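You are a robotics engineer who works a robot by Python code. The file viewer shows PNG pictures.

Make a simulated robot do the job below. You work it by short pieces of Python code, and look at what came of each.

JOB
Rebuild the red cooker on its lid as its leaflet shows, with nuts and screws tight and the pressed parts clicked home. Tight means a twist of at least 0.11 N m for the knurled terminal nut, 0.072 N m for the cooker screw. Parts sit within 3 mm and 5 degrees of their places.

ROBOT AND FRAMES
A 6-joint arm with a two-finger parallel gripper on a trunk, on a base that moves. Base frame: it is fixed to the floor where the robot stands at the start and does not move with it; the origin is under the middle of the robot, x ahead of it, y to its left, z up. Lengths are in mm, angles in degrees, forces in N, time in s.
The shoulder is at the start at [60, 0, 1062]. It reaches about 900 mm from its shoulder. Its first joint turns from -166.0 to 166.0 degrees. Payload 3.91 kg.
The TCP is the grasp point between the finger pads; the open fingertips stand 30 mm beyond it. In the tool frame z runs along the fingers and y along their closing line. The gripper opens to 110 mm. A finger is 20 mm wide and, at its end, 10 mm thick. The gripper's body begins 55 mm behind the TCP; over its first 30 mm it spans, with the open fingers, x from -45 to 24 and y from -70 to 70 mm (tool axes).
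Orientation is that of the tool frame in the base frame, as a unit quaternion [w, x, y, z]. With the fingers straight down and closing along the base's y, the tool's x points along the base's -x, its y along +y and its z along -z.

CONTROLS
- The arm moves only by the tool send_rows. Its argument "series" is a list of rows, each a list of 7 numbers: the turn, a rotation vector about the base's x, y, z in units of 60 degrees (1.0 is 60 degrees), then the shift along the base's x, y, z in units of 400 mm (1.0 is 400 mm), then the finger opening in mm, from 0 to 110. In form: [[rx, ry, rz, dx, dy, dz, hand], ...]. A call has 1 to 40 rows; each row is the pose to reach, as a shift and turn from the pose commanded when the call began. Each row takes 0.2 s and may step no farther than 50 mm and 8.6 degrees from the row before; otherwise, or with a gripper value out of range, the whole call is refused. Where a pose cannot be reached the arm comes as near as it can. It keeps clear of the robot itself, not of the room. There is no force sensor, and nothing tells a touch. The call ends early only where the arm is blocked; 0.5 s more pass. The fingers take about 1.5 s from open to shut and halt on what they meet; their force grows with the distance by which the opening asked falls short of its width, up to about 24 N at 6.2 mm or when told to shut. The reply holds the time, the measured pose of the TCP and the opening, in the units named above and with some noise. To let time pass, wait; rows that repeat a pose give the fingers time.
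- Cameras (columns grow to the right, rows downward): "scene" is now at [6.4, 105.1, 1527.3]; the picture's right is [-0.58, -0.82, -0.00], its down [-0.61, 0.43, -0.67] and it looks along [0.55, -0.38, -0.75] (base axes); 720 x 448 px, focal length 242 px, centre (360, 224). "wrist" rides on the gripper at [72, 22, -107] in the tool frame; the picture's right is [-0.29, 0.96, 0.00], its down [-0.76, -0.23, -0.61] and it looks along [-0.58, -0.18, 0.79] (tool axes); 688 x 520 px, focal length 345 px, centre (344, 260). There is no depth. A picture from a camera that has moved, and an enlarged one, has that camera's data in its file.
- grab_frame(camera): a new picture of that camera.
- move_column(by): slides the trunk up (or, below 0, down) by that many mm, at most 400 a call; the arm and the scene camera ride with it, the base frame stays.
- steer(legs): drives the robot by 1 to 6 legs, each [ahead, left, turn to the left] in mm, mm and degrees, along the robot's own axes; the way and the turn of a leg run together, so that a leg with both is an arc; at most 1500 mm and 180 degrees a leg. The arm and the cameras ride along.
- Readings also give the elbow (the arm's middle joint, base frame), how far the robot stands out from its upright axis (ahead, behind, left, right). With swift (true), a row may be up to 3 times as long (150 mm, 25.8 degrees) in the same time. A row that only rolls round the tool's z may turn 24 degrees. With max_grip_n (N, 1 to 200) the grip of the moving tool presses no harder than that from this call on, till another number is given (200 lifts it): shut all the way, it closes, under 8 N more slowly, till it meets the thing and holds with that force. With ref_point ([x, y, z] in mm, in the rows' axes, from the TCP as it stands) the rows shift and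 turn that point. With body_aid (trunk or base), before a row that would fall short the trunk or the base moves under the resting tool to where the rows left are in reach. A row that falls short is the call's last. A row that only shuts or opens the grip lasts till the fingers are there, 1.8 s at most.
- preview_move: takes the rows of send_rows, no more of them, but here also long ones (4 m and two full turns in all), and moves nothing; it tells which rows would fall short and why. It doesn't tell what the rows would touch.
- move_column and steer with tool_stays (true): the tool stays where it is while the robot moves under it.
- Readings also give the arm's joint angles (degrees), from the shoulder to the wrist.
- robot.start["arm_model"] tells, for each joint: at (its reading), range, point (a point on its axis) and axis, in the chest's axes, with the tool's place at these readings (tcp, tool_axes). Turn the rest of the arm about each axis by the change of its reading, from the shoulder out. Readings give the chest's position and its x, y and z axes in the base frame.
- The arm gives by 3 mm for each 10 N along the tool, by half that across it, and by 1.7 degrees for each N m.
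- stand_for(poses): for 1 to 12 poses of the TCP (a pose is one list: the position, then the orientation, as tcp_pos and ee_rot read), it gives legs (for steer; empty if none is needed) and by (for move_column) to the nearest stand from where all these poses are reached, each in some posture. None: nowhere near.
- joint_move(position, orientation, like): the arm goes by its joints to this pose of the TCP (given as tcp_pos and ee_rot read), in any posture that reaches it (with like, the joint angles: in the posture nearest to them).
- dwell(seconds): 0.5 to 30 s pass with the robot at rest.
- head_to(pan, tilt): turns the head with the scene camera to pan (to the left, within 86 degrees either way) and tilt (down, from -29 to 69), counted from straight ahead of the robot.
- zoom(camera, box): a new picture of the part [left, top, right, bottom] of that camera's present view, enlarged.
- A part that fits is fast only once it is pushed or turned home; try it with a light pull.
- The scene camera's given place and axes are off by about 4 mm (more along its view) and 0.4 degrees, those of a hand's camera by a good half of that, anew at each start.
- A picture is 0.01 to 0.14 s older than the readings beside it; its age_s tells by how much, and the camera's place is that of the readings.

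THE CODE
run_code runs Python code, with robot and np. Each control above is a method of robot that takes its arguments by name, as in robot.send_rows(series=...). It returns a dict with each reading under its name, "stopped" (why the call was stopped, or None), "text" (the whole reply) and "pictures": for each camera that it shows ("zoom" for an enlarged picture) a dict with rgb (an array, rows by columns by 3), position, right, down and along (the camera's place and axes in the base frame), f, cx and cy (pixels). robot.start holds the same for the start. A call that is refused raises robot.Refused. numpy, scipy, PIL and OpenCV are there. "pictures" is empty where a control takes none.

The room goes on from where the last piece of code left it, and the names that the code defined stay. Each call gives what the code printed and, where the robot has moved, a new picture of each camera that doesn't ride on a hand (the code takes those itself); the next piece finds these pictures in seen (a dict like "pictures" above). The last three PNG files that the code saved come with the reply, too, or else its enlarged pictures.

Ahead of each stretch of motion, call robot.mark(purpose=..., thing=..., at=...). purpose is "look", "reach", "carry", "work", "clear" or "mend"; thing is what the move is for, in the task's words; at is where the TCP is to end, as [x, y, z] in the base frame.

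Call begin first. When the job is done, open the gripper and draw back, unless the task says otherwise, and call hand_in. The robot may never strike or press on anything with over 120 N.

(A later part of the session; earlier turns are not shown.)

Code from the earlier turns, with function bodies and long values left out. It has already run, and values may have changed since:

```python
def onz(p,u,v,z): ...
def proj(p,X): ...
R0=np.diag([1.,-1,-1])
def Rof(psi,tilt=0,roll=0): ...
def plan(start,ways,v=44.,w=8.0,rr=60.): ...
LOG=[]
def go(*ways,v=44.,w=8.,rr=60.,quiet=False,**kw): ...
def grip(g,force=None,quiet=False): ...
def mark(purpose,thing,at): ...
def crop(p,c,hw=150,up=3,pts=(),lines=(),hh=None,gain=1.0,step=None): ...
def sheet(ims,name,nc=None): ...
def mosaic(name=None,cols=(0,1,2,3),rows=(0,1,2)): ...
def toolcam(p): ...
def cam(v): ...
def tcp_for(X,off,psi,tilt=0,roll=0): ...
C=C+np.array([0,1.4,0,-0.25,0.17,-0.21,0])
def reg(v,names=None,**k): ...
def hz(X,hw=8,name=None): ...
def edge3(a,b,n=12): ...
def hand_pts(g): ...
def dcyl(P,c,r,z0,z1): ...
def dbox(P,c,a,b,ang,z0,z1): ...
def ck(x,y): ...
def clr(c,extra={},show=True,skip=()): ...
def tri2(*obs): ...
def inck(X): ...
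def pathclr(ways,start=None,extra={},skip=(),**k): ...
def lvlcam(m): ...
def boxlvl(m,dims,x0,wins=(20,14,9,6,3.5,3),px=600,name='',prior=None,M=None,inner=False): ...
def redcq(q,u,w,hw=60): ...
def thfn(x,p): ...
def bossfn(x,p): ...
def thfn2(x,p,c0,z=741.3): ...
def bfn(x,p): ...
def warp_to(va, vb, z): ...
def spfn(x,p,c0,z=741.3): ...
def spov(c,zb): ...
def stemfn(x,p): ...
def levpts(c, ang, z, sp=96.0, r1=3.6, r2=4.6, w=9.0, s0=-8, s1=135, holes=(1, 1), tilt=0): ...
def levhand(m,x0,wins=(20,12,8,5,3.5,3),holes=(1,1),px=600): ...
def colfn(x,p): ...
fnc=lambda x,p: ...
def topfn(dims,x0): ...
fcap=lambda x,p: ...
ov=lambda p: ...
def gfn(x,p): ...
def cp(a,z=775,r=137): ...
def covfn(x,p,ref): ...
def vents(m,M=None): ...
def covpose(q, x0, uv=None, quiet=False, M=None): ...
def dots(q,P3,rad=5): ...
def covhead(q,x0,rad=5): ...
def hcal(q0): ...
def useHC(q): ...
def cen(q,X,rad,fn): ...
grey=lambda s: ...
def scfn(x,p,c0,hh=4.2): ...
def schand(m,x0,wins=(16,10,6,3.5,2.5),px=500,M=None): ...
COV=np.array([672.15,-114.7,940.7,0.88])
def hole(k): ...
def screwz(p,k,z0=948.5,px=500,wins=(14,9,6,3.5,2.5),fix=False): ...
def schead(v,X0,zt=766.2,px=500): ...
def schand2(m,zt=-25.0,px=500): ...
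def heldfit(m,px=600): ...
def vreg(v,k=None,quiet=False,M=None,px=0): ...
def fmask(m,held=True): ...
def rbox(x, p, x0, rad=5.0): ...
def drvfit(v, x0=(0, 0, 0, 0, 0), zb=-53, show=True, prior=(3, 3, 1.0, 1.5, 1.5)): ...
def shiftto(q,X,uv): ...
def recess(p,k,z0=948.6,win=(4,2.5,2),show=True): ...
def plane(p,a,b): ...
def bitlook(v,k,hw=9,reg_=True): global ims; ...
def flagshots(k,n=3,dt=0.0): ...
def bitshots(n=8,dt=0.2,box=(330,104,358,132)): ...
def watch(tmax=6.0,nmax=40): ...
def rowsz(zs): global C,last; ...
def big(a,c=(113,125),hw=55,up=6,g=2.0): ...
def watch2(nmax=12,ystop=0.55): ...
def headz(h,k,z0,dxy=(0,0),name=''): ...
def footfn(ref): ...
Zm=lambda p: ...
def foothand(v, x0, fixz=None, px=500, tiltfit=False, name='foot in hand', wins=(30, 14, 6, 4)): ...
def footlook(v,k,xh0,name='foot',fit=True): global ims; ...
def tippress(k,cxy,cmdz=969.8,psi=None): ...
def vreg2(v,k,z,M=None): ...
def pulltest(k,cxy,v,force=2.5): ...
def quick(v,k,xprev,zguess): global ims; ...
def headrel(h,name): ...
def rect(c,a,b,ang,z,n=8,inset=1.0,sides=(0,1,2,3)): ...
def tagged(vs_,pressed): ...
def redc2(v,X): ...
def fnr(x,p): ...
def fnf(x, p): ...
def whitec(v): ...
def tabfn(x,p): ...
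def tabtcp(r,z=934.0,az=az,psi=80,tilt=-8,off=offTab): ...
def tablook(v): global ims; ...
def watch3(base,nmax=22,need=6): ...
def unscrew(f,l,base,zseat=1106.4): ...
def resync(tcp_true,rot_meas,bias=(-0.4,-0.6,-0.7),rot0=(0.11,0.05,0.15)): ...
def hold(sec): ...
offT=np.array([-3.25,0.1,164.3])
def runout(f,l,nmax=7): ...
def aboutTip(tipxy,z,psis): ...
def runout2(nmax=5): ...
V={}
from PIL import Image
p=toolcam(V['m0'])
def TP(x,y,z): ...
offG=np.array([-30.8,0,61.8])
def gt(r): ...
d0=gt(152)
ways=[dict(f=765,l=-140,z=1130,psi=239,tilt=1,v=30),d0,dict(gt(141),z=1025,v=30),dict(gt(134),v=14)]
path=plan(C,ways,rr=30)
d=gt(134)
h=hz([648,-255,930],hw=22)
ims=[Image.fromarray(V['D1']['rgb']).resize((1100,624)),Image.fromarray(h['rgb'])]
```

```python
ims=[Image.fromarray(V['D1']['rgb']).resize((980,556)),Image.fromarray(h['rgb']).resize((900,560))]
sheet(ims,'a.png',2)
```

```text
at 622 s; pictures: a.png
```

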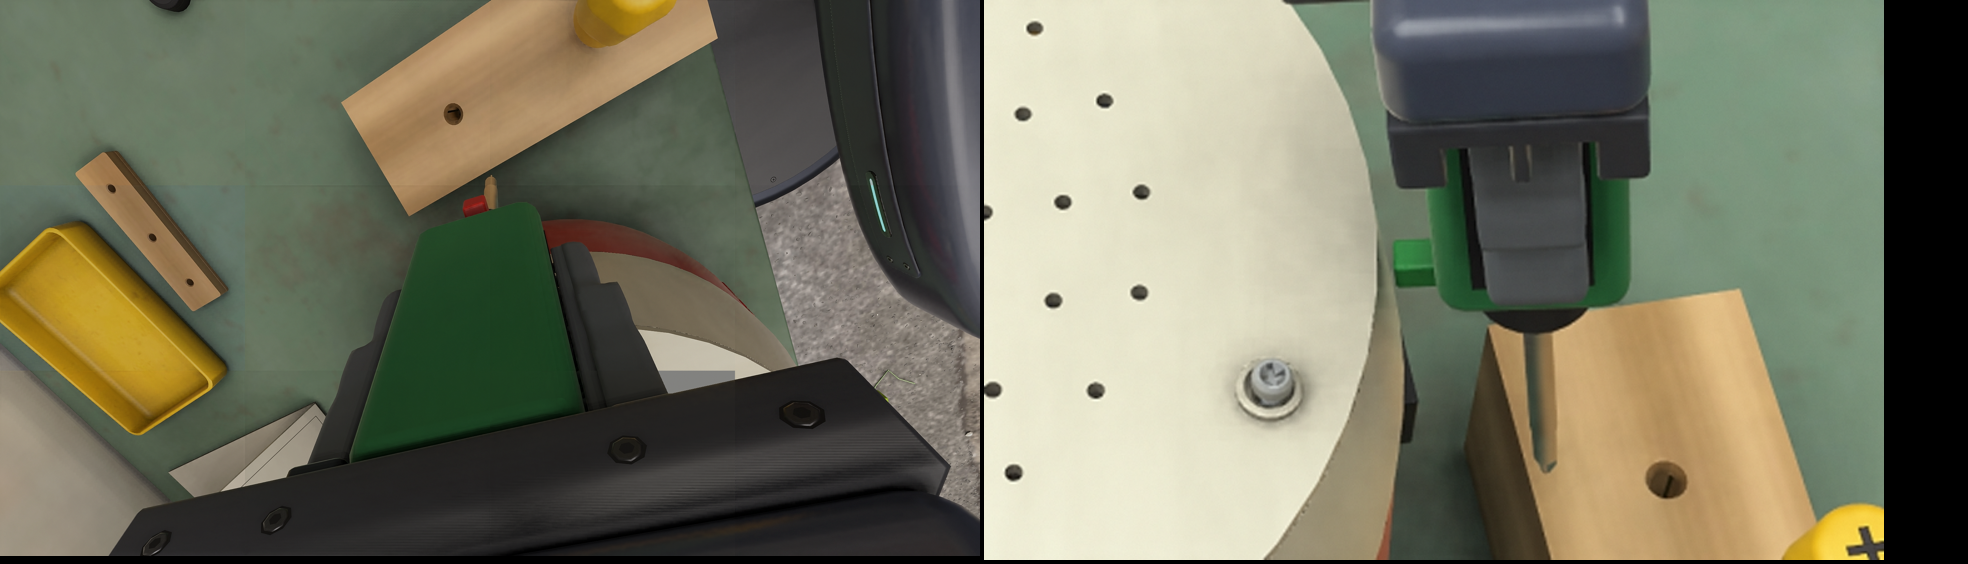

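```python
d=gt(119.0)
mark('mend','electric driver: slide back to forward',[d['f'],d['l'],d['z']])
go(dict(d,v=3.0))
mosaic('D2')
h=hz([648,-255,930],hw=22)
p=toolcam(V['D2'])
ims=[crop(p,(1320,540),hw=110,up=3,lines=[np.array([TP(29.2,y,z) for y,z in ((-4,57.8),(4,57.8),(4,65.8),(-4,65.8),(-4,57.8))])],step=50),Image.fromarray(h['rgb']).resize((1060,660))]
sheet(ims,'a.png',1)
```

```text
t 624.0 cmd [ 647.88 -252.33  999.86  260.      9.      0.     30.  ] | err [-0.12 -0.67  1.04] rot [-0.22 -0.15 -0.32] | w 41.9 | j [-10.8, 12.4, 0.0, 113.4, -10.0, 57.8, -62.9] | trunk 88.0 | stop None
at 624 s; pictures: scene, a.png
```

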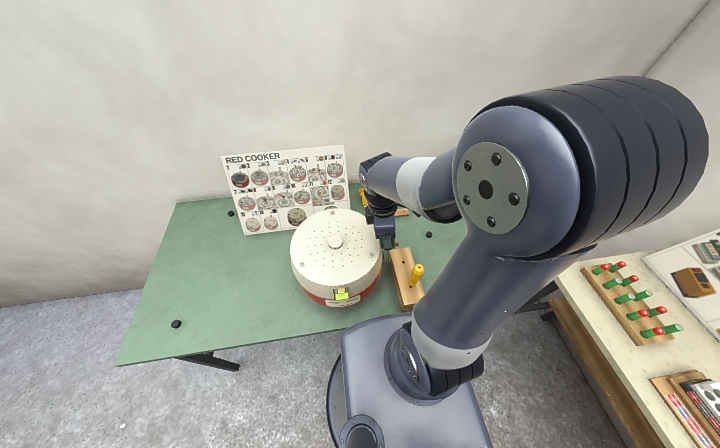

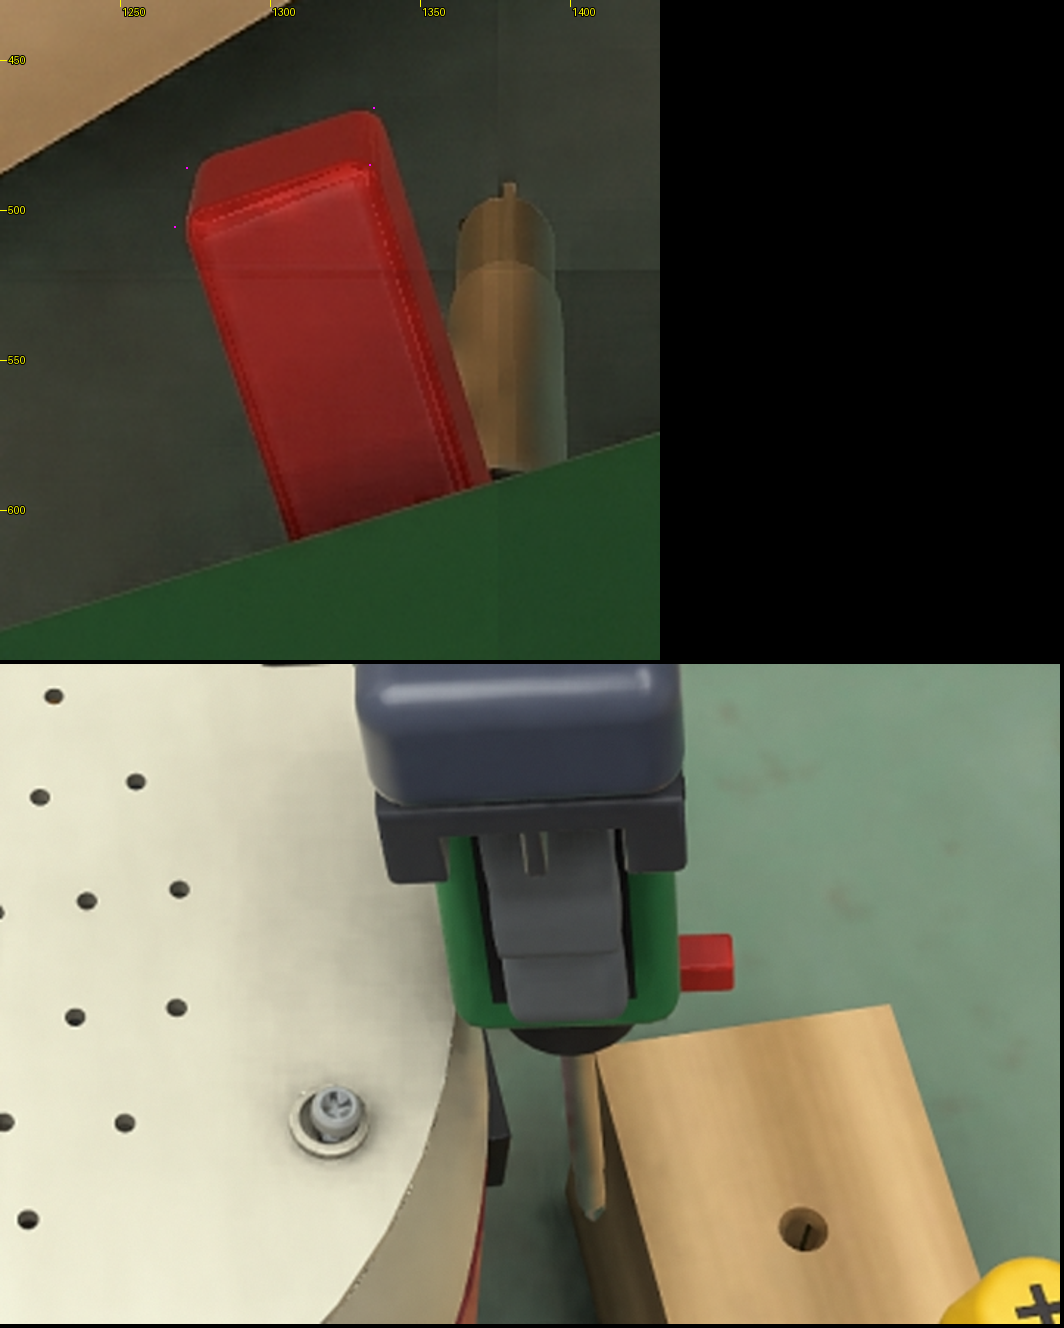

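```python
ims=[]
def circ(c,r,n=40): 
    a=np.linspace(0,2*np.pi,n); return np.c_[c[0]+r*np.cos(a),c[1]+r*np.sin(a),np.full(n,c[2])]
HB=np.array([647.5,-324.8,813.2])
for v in ('D1','D2'):
    q=cam(v)
    ims.append(crop(q,HB,hw=50,up=6,lines=[circ(HB,5.5)],step=20))
sheet(ims,'a.png')
```

```text
at 624 s; pictures: a.png
```

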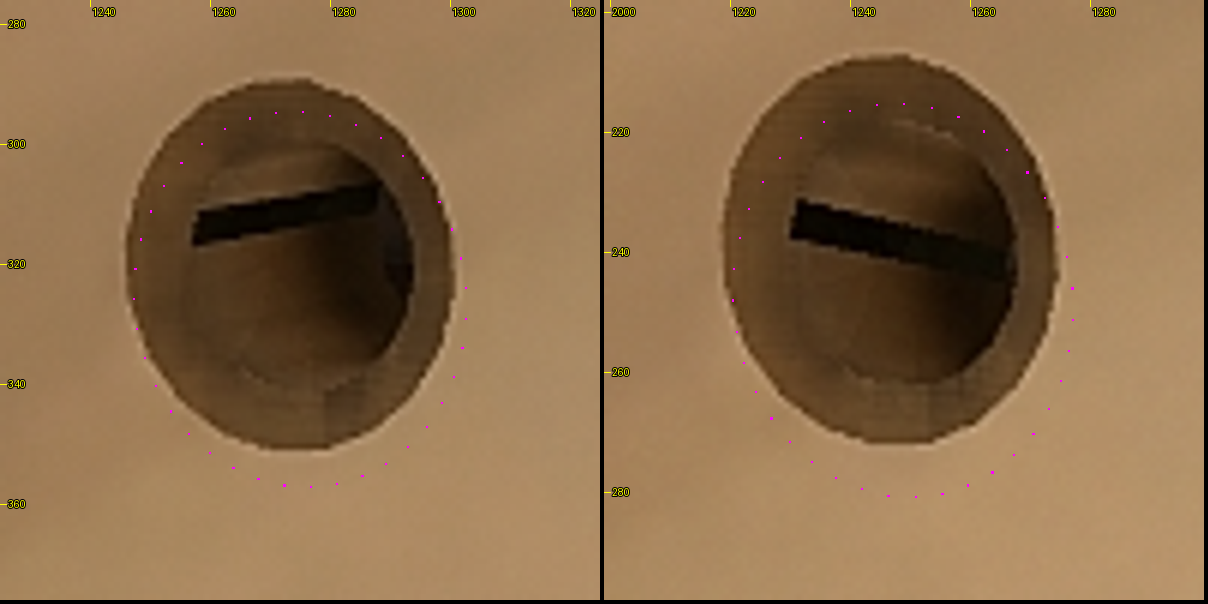

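```python
for v,uv in (('D1',(1273.5,320.2)),('D2',(1246.7,239.3))): print(np.round(onz(cam(v),*uv,813.2),2))
t=tcp_for([647.4,-325.6,824],offT,270.8,1.1)
print(t)
mark('mend','electric driver into its block',[t[0],t[1],911.5])
d=gt(140)
go(dict(d,v=18),dict(f=t[0],l=t[1]+6,z=t[2]+6,psi=269.5,tilt=2,v=22),dict(f=t[0],l=t[1],z=t[2],psi=270.8,tilt=1.1,v=6),rr=12)
mosaic('D3')
q=cam('D3')
h=hz([647.4,-325.6,820],hw=8)
ims=[crop(q,[647.4,-325.6,816],hw=70,up=4,lines=[circ([647.4,-325.6,813.2],5.5)],step=20),Image.fromarray(h['rgb']).resize((900,560))]
sheet(ims,'a.png',2)
```

```text
[ 647.28 -325.86  813.2 ]
[ 647.13 -326.31  813.2 ]
[ 647.5  -325.69  988.33]
t 625.8 cmd [ 647.5  -325.69  988.33  270.8     1.1     0.     30.  ] | err [0.72 0.2  0.07] rot [-0.39 -0.02 -0.46] | w 41.9 | j [8.3, 12.4, 0.0, 115.7, -1.8, 51.7, -97.3] | trunk 88.0 | stop None
at 626 s; pictures: scene, a.png
```

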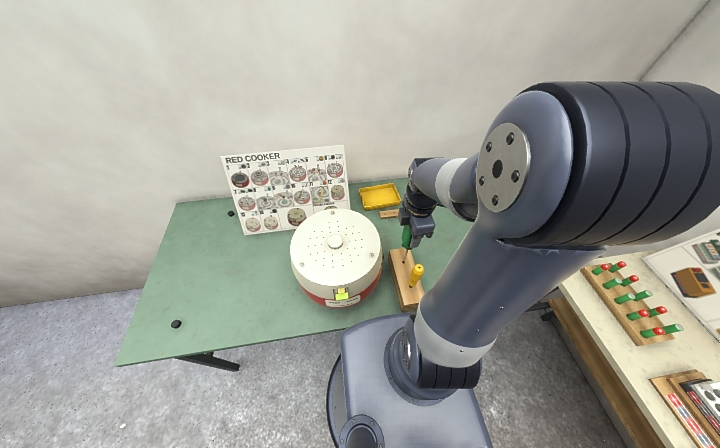

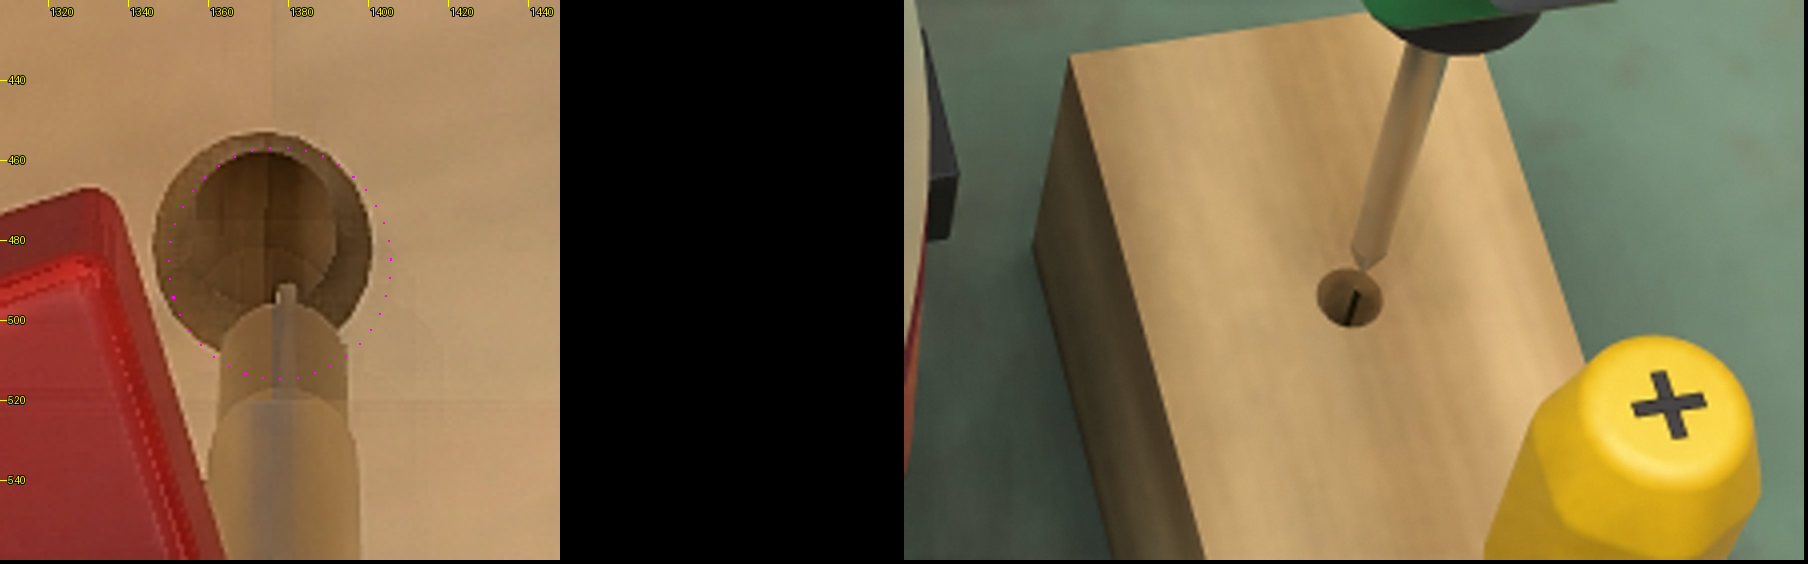

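```python
Hh=onz(q,1373.5,481.8,813.2); print('hole',Hh)
print({k:v for k,v in q.items() if k in('tcp','R','C')})
T=q['tcp']+q['R']@offT if 'R' in q else None
print('tip model',T, 'pix',proj(q,T))
print('tip seen',onz(q,1379.5,492,T[2]))
```

```text
hole [ 648.01 -326.63  813.2 ]
{'C': array([ 647.5 , -325.69,  988.33,  270.8 ,    1.1 ,    0.  ,   30.  ]), 'tcp': array([ 647.16, -325.21,  988.26]), 'R': array([[ 0.01, -1.  ,  0.  ],
       [-1.  , -0.01, -0.02],
       [ 0.02, -0.  , -1.  ]])}
tip model [ 647.14 -325.77  823.93] pix [1378.75  499.72]
tip seen [ 646.61 -327.08  823.93]
at 626 s; pictures: none, as the robot has not moved
```

```python
go(dict(f=C[0]+0.8,l=C[1]-0.6,z=968,v=7),dict(z=916,v=18),dict(z=912.0,v=3))
mosaic('D4')
h=hz([647.4,-325.6,850],hw=26)
ims=[Image.fromarray(V['D4']['rgb']).resize((980,556)),Image.fromarray(h['rgb']).resize((900,560))]
sheet(ims,'a.png',2)
```

```text
t 627.9 cmd [ 648.3  -326.29  912.    270.8     1.1     0.     30.  ] | err [0.46 0.18 0.6 ] rot [ 0.02 -0.   -0.04] | w 41.9 | j [8.7, 24.1, 0.0, 119.6, -1.8, 36.2, -97.6] | trunk 88.0 | stop None
at 628 s; pictures: scene, a.png
```

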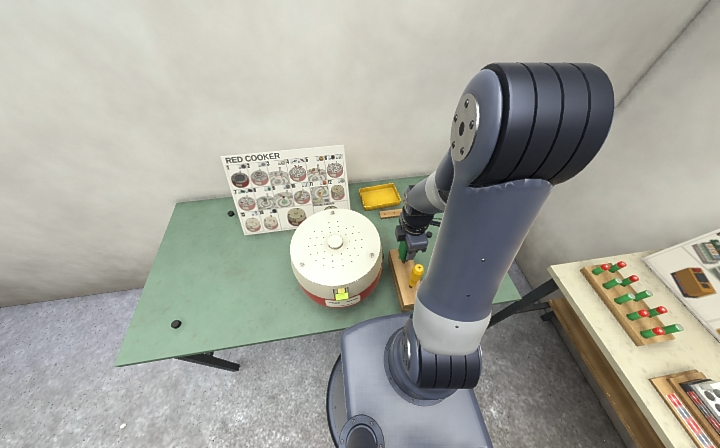

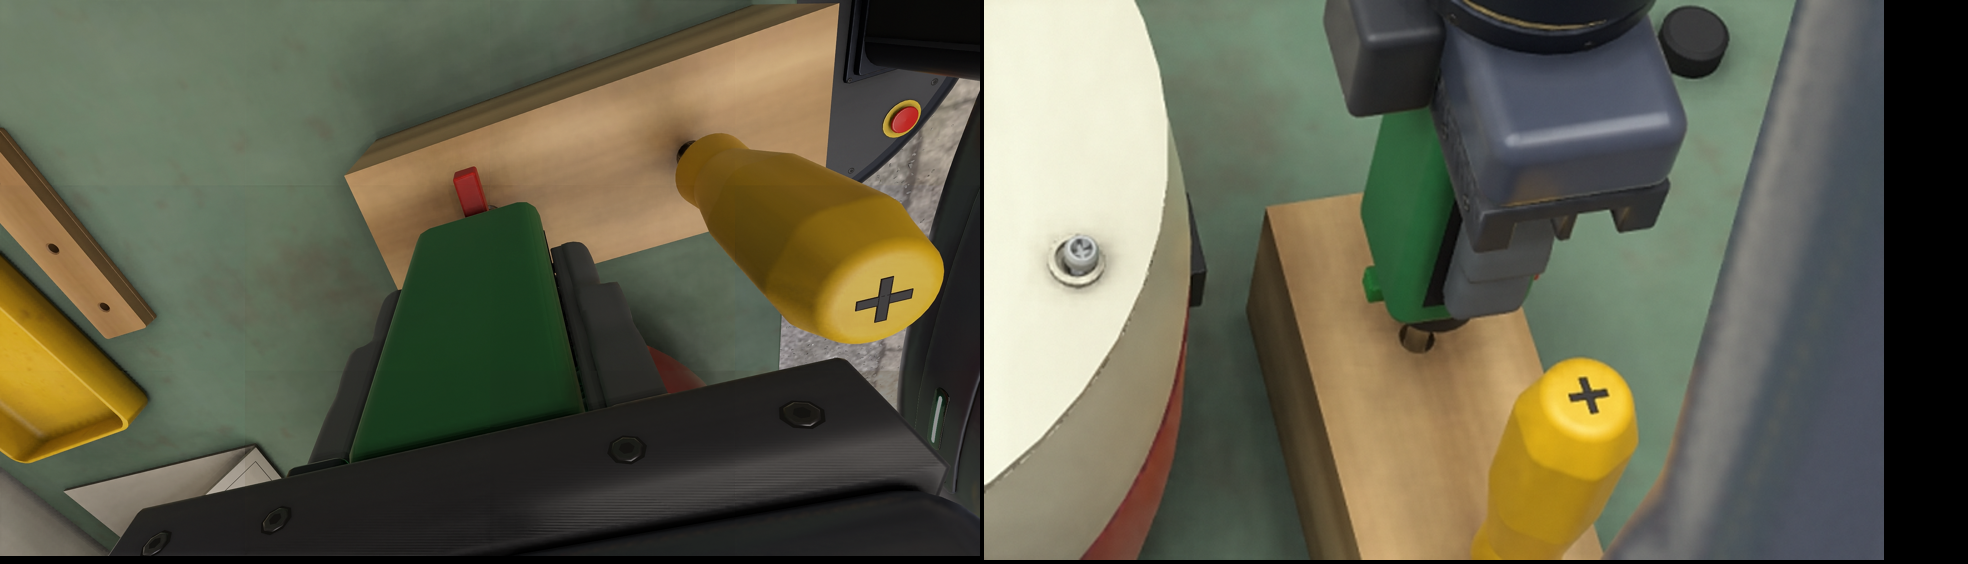

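```python
pt_=toolcam(V['D4'])
def pix(X,tcp,psi,tilt=0):
    R=Rof(psi,tilt); return proj(pt_,R0@(R.T@(np.array(X,float)-np.array(tcp))))
im=Image.fromarray(V['old_pU4']['rgb']).resize((1376,780))
from PIL import ImageDraw
d=ImageDraw.Draw(im)
for psi in (135,200,225,245,258,270,300):
    s=''
    for k in range(3):
        u=pix(np.r_[hole(k)[:2],945],[672.15,-114.7,972],psi); s+=' %d:(%.0f,%.0f)'%(k,*u)
        d.text(tuple(u/2),'%d/%d'%(psi,k),fill=(255,0,255))
    print(psi,s)
im.save('a.png')
```

```text
135  0:(2108,1167) 1:(1285,-705) 2:(703,1221)
200  0:(1350,1445) 1:(2468,323) 2:(285,233)
225  0:(1050,1397) 1:(2381,790) 2:(528,-319)
245  0:(816,1296) 1:(2211,1063) 2:(991,-641)
258  0:(670,1195) 1:(2076,1195) 2:(1377,-708)
270  0:(545,1074) 1:(1942,1289) 2:(1733,-648)
300  0:(310,636) 1:(1590,1424) 2:(2350,-120)
at 628 s; pictures: a.png
```

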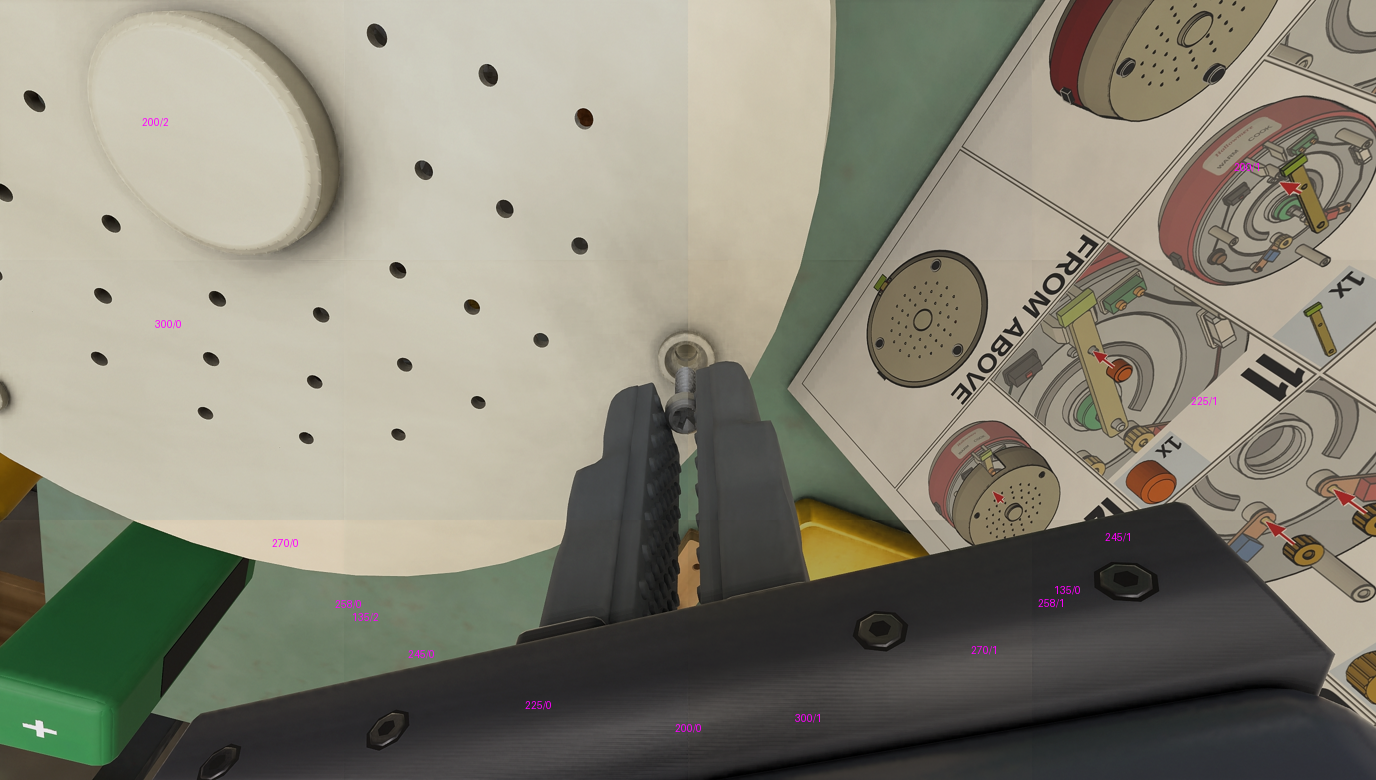

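```python
mark('mend','cover knob',[672.15,-114.7,972])
grip(56,quiet=True)
go(dict(z=960,v=25),dict(z=1014,v=35,tilt=0),dict(f=668,l=-150,z=1012,psi=212,v=40),dict(f=672.15,l=-114.7,z=990,psi=200,v=14),rr=14)
mosaic('D5')
ims=[]
r_=vreg('D5')
Image.fromarray(V['D5']['rgb']).resize((1376,780)).save('w.png')
```

```text
t 631.8 cmd [ 672.15 -114.7   990.    200.      0.      0.     56.  ] | err [ 0.1  -0.01 -0.2 ] rot [ 0.15 -0.06 -0.22] | w 56.2 | j [-27.2, 20.6, 0.0, 104.6, 0.1, 54.8, 7.6] | trunk 88.0 | stop None
D5 tcp [ 672.07 -114.56  989.75] true-cmd [-0.08  0.14 -0.25] rot [-0.04 -0.03  0.12] vents 28 collar 0 0.00 rim 82 0.92
at 632 s; pictures: scene, w.png
```

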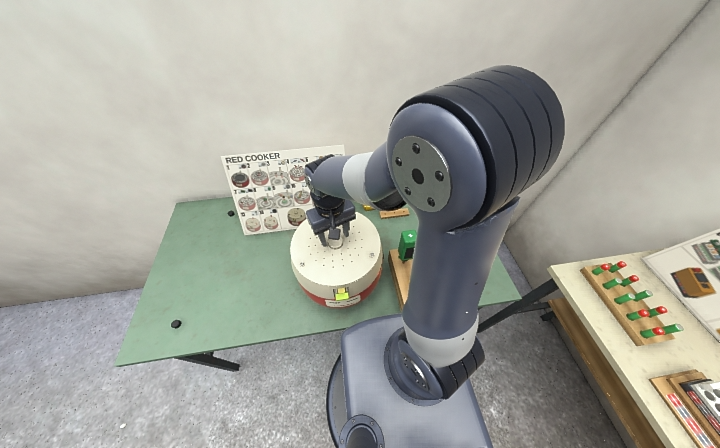

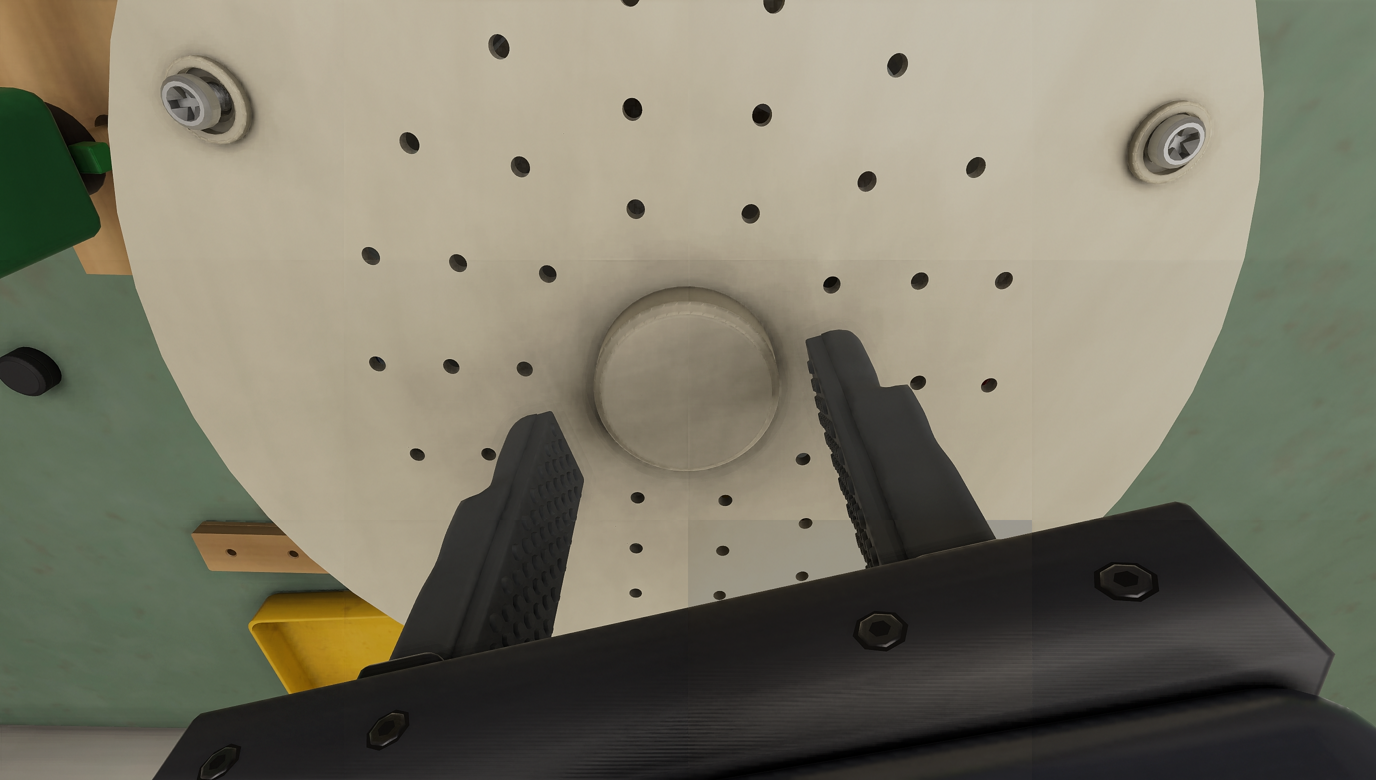

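```python
go(dict(z=971.5,v=7))
grip(0,force=200)
mosaic('D6'); vreg('D6')
mark('mend','cover off the cooker',[672.15,-114.7,1062])
go(dict(z=984,v=3))
mosaic('D7'); vreg('D7')
h=hz([672,-114,900],hw=50)
Image.fromarray(V['D7']['rgb']).resize((1376,780)).save('w.png')
Image.fromarray(h['rgb']).resize((1440,896)).save('h.png')
```

```text
t 633.2 cmd [ 672.15 -114.7   971.5   200.      0.      0.     56.  ] | err [-0.51 -1.89 -0.8 ] rot [ 0.    0.   -0.11] | w 56.2 | j [-26.9, 22.6, 0.0, 106.0, 0.2, 51.4, 7.2] | trunk 88.0 | stop None
t 634.2 cmd [ 672.15 -114.7   971.5   200.      0.      0.      0.  ] | err [ 0.23 -0.05  0.4 ] rot [ 0.    0.   -0.11] | w 43.7 | j [-27.0, 22.6, 0.0, 105.9, 0.1, 51.5, 7.3] | trunk 88.0 | stop None
D6 tcp [ 671.58 -114.93  971.76] true-cmd [-0.57 -0.23  0.26] rot [-0.02 -0.01  0.21] vents 25 collar 0 0.00 rim 74 1.02
t 635.7 cmd [ 672.15 -114.7   984.    200.      0.      0.      0.  ] | err [-0.53  0.57 -0.4 ] rot [-0.15  0.06 -0.11] | w 43.7 | j [-27.1, 21.3, 0.0, 105.1, 0.1, 53.6, 7.5] | trunk 88.0 | stop None
D7 tcp [ 671.58 -114.93  971.76] true-cmd [ -0.57  -0.23 -12.24] rot [-0.01 -0.01  0.21] vents 25 collar 0 0.00 rim 74 1.00
at 636 s; pictures: scene, w.png, h.png
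```

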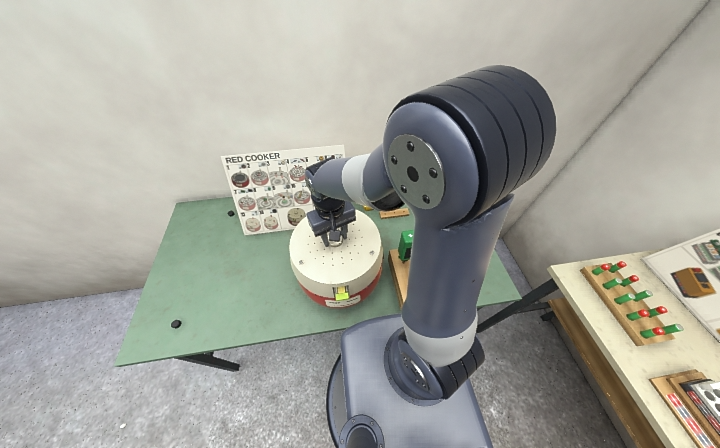

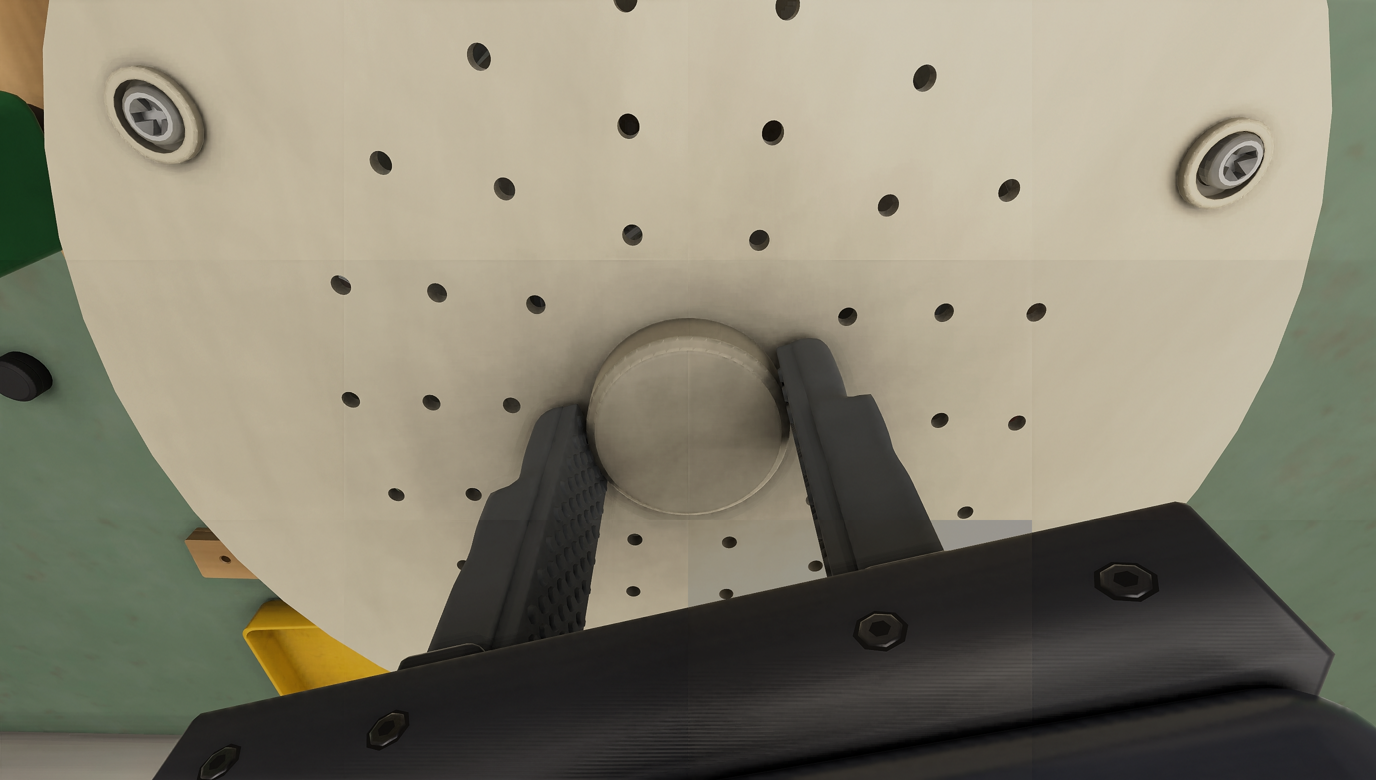

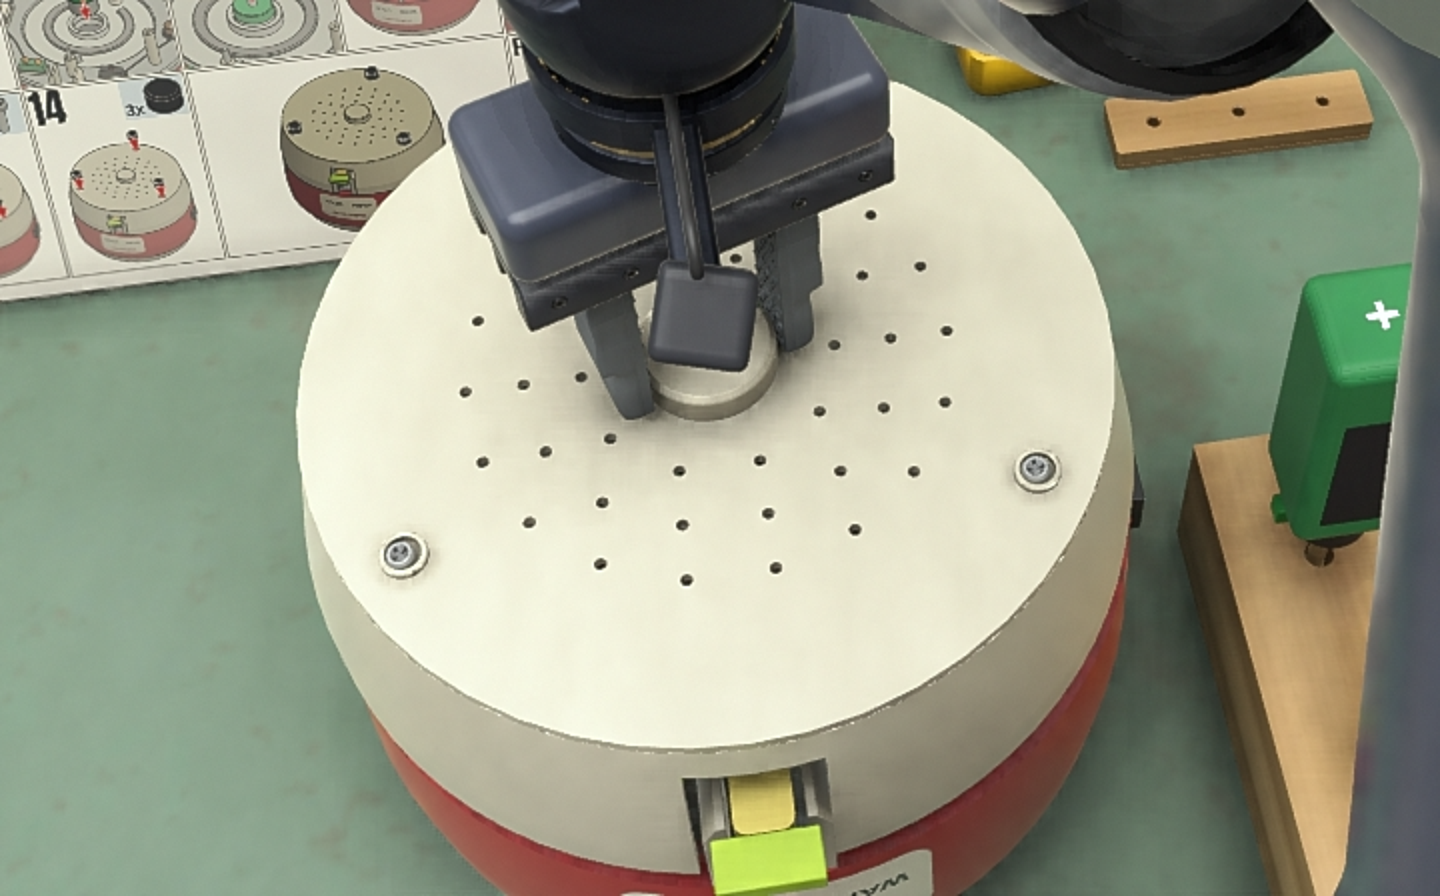

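```python
mark('mend','cover, parked on the table',[670,190,846.3])
go(dict(z=1000,v=10),dict(z=1068,v=22),dict(f=670,l=190,z=1068,v=36),dict(z=870,v=34),dict(z=851,v=8),rr=26)
mosaic('D8'); vreg('D8')
h=hz([670,60,850],hw=90)
Image.fromarray(V['D8']['rgb']).resize((1376,780)).save('w.png')
Image.fromarray(h['rgb']).resize((1440,896)).save('h.png')
```

```text
t 640.8 cmd [670. 190. 851. 200.   0.   0.   0.] | err [ 0.21 -0.92  0.8 ] rot [-0.15  0.06 -0.11] | w 43.7 | j [-55.8, 60.3, 0.0, 63.3, 0.1, 56.4, 36.2] | trunk 88.0 | stop None
D8 tcp [670.  190.  850.5] true-cmd [ 0.   0.  -0.5] rot [0.   0.   0.25] vents 0 collar 0 0.00 rim 0 0.00
at 641 s; pictures: scene, w.png, h.png
```

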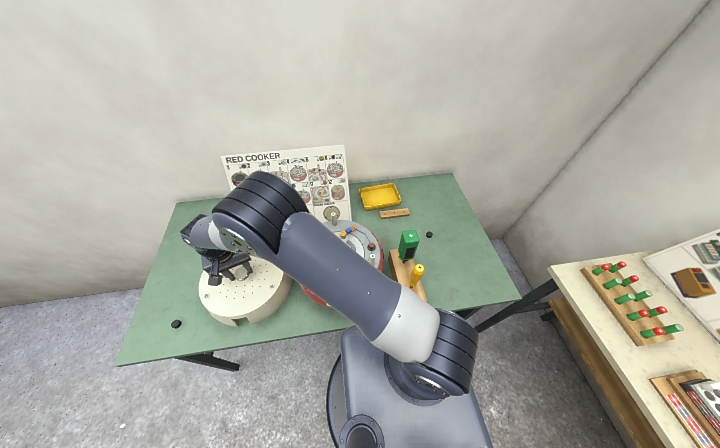

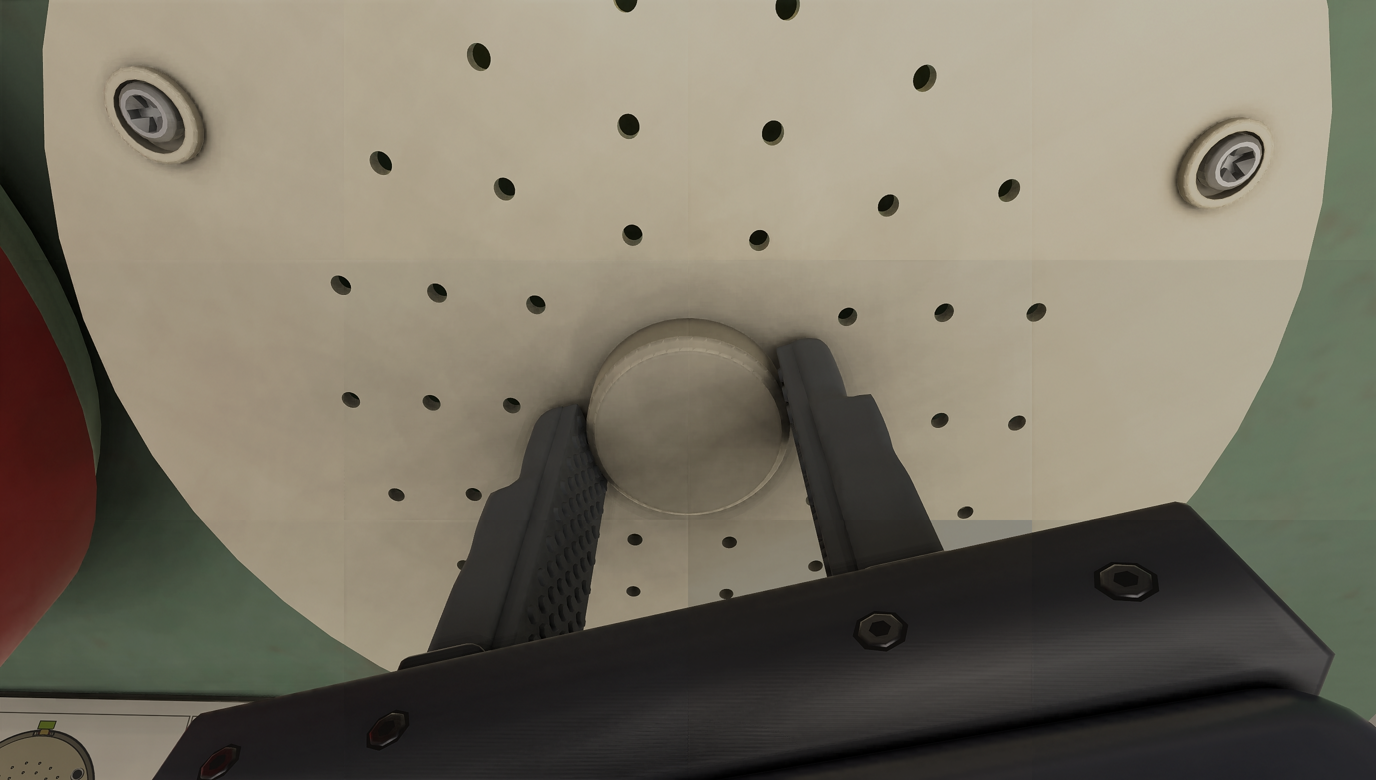

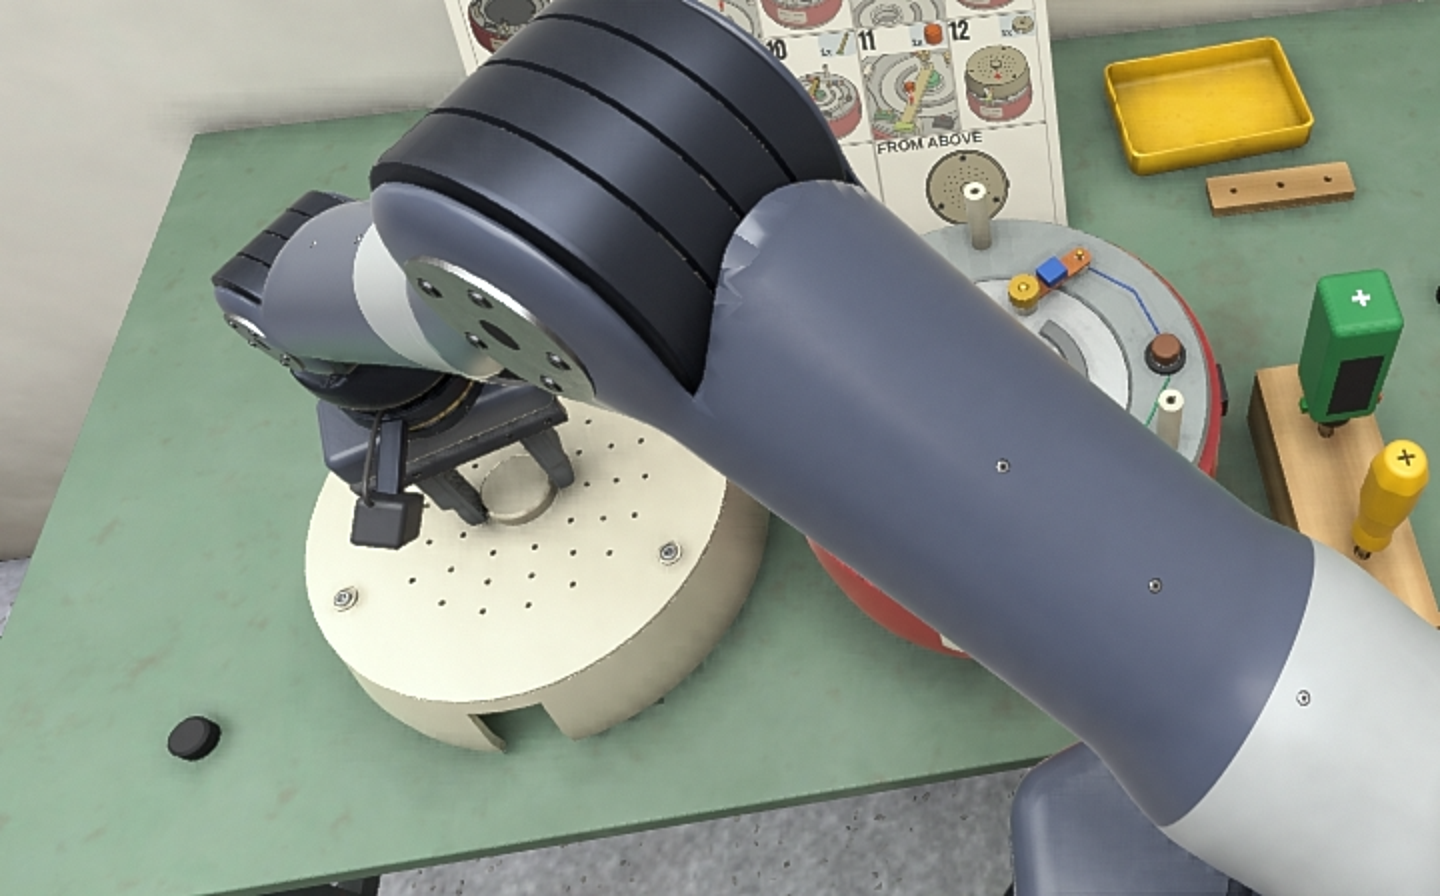

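```python
for i,l in enumerate(LOG[:336]):
    if abs(l[3]-43.7)<0.6 and l[0][6]<10: print(i,np.round(l[0],1),np.round(l[1],1),np.round(l[2],2),l[3],l[5])
go(dict(z=845.2,v=2))
mosaic('D9')
V['D9']['C']=V['D6']['C'].copy()
try: vreg('D9')
except Exception as e: print(e)
```

```text
204 [ 669.4 -528.2  846.2  225.     0.     0.     0. ] [ 669.1 -528.8  845.6] [0.25 0.04 0.19] 43.6 381.4
205 [ 669.4 -528.2 1095.   225.     0.     0.     0. ] [ 670.6 -529.7 1094.1] [0.19 0.13 0.19] 43.6 383.9
206 [ 672.4 -114.3 1046.   134.8    0.     0.     0. ] [ 672.4 -113.3 1047. ] [-0.02 -0.11  0.07] 43.6 388.1
207 [ 672.2 -114.1 1008.   134.6    0.     0.     0. ] [ 673.1 -114.7 1008.4] [-0.02 -0.11  0.17] 43.6 389.7
208 [ 672.1 -114.   978.   134.6    0.     0.     0. ] [ 673.8 -113.5  977.4] [ 0.    0.   -0.14] 43.6 391.5
209 [ 672.  -113.8  969.   134.8    0.     0.     0. ] [ 672.5 -113.1  971.2] [ 0.09 -0.13 -0.18] 43.5 392.9
210 [ 671.6 -114.1  969.   135.     0.     0.     0. ] [ 672.6 -113.6  971.1] [ 0.1  -0.13 -0.31] 43.4 393.9
211 [ 671.6 -114.1  961.5  135.     0.     0.     0. ] [ 672.7 -113.6  971.1] [ 0.1  -0.13 -0.31] 43.4 394.8
t 642.1 cmd [670.  190.  845.2 200.    0.    0.    0. ] | err [-0.42 -0.57  0.2 ] rot [-0.05  0.11 -0.11] | w 43.7 | j [-55.8, 60.8, 0.0, 63.6, 0.2, 55.6, 36.1] | trunk 88.0 | stop None
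D9 tcp [ 671.6  -114.93  971.74] true-cmd [-0.55 -0.23  0.24] rot [-0.02  0.06  0.19] vents 25 collar 0 0.00 rim 74 0.99
at 642 s; pictures: scene, 4146_zoom.png, 4147_zoom.png, 4148_zoom.png
```

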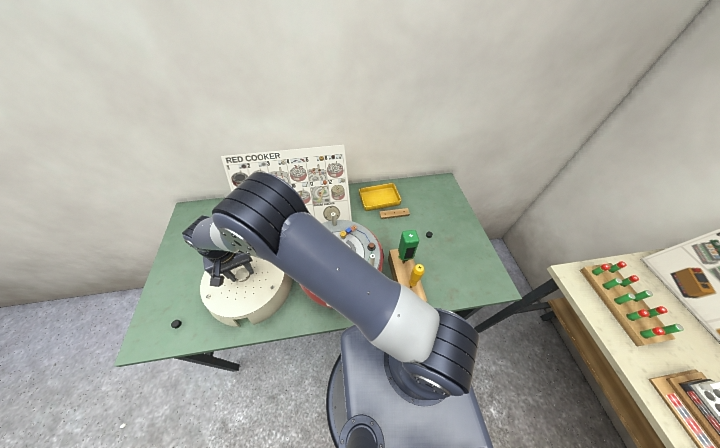

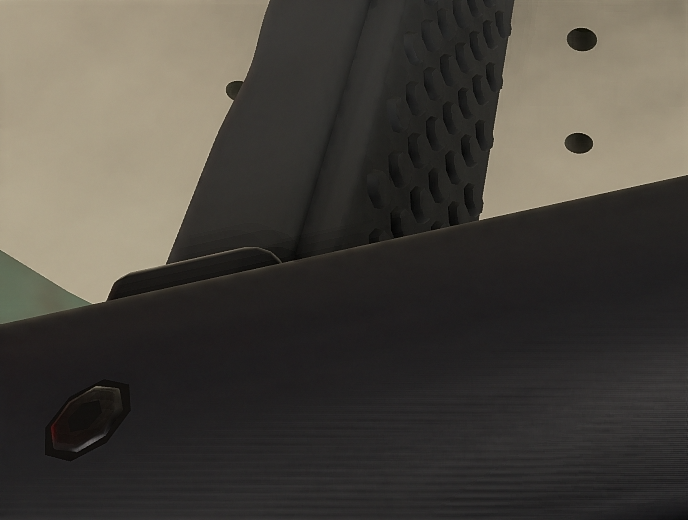

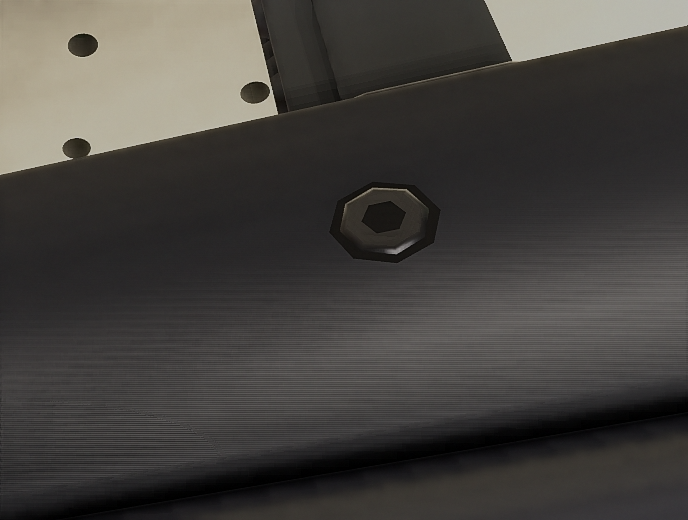

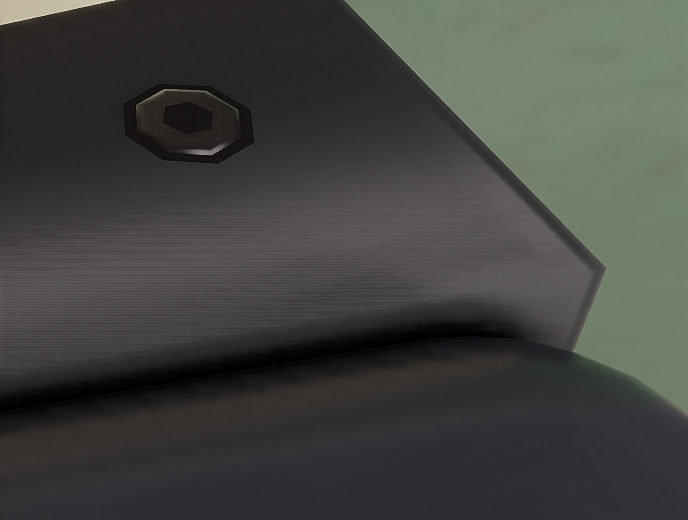

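```python
grip(54,quiet=True)
mark('mend','fuse (pressed part), press home again',[674.6,-9.5,921])
go(dict(z=880,v=20),dict(f=672,l=130,z=960,g=30,v=42),dict(f=674.6,l=20,z=985,psi=184,g=0,v=40),dict(f=674.6,l=-9.5,z=960,psi=180.5,v=20),rr=30)
mosaic('E1')
ims=[]
reg('E1')
Image.fromarray(V['E1']['rgb']).resize((1376,780)).save('w.png')
h=hz([672,-114,890],hw=45)
Image.fromarray(h['rgb']).resize((1440,896)).save('h.png')
```

```text
t 645.2 cmd [674.6  -9.5 960.  180.5   0.    0.    0. ] | err [-0.44 -3.45  0.3 ] rot [-0.05  0.22 -0.32] | w 0.1 | j [-39.5, 31.2, 0.0, 95.2, 0.2, 53.7, 39.6] | trunk 88.0 | stop None
Traceback (most recent call last):
  File "code357", line 7, in <module>
    reg('E1')
    ~~~^^^^^^
  File "code101", line 7, in reg
    p=_reg(v,names,quiet=True,draw=None,**{**k,**kw}); M=handmask(V[v],EXTRA.get(v,()))
TypeError: 'float' object is not iterable
at 645 s; pictures: scene, 4162_zoom.png, 4163_zoom.png, 4164_zoom.png
```

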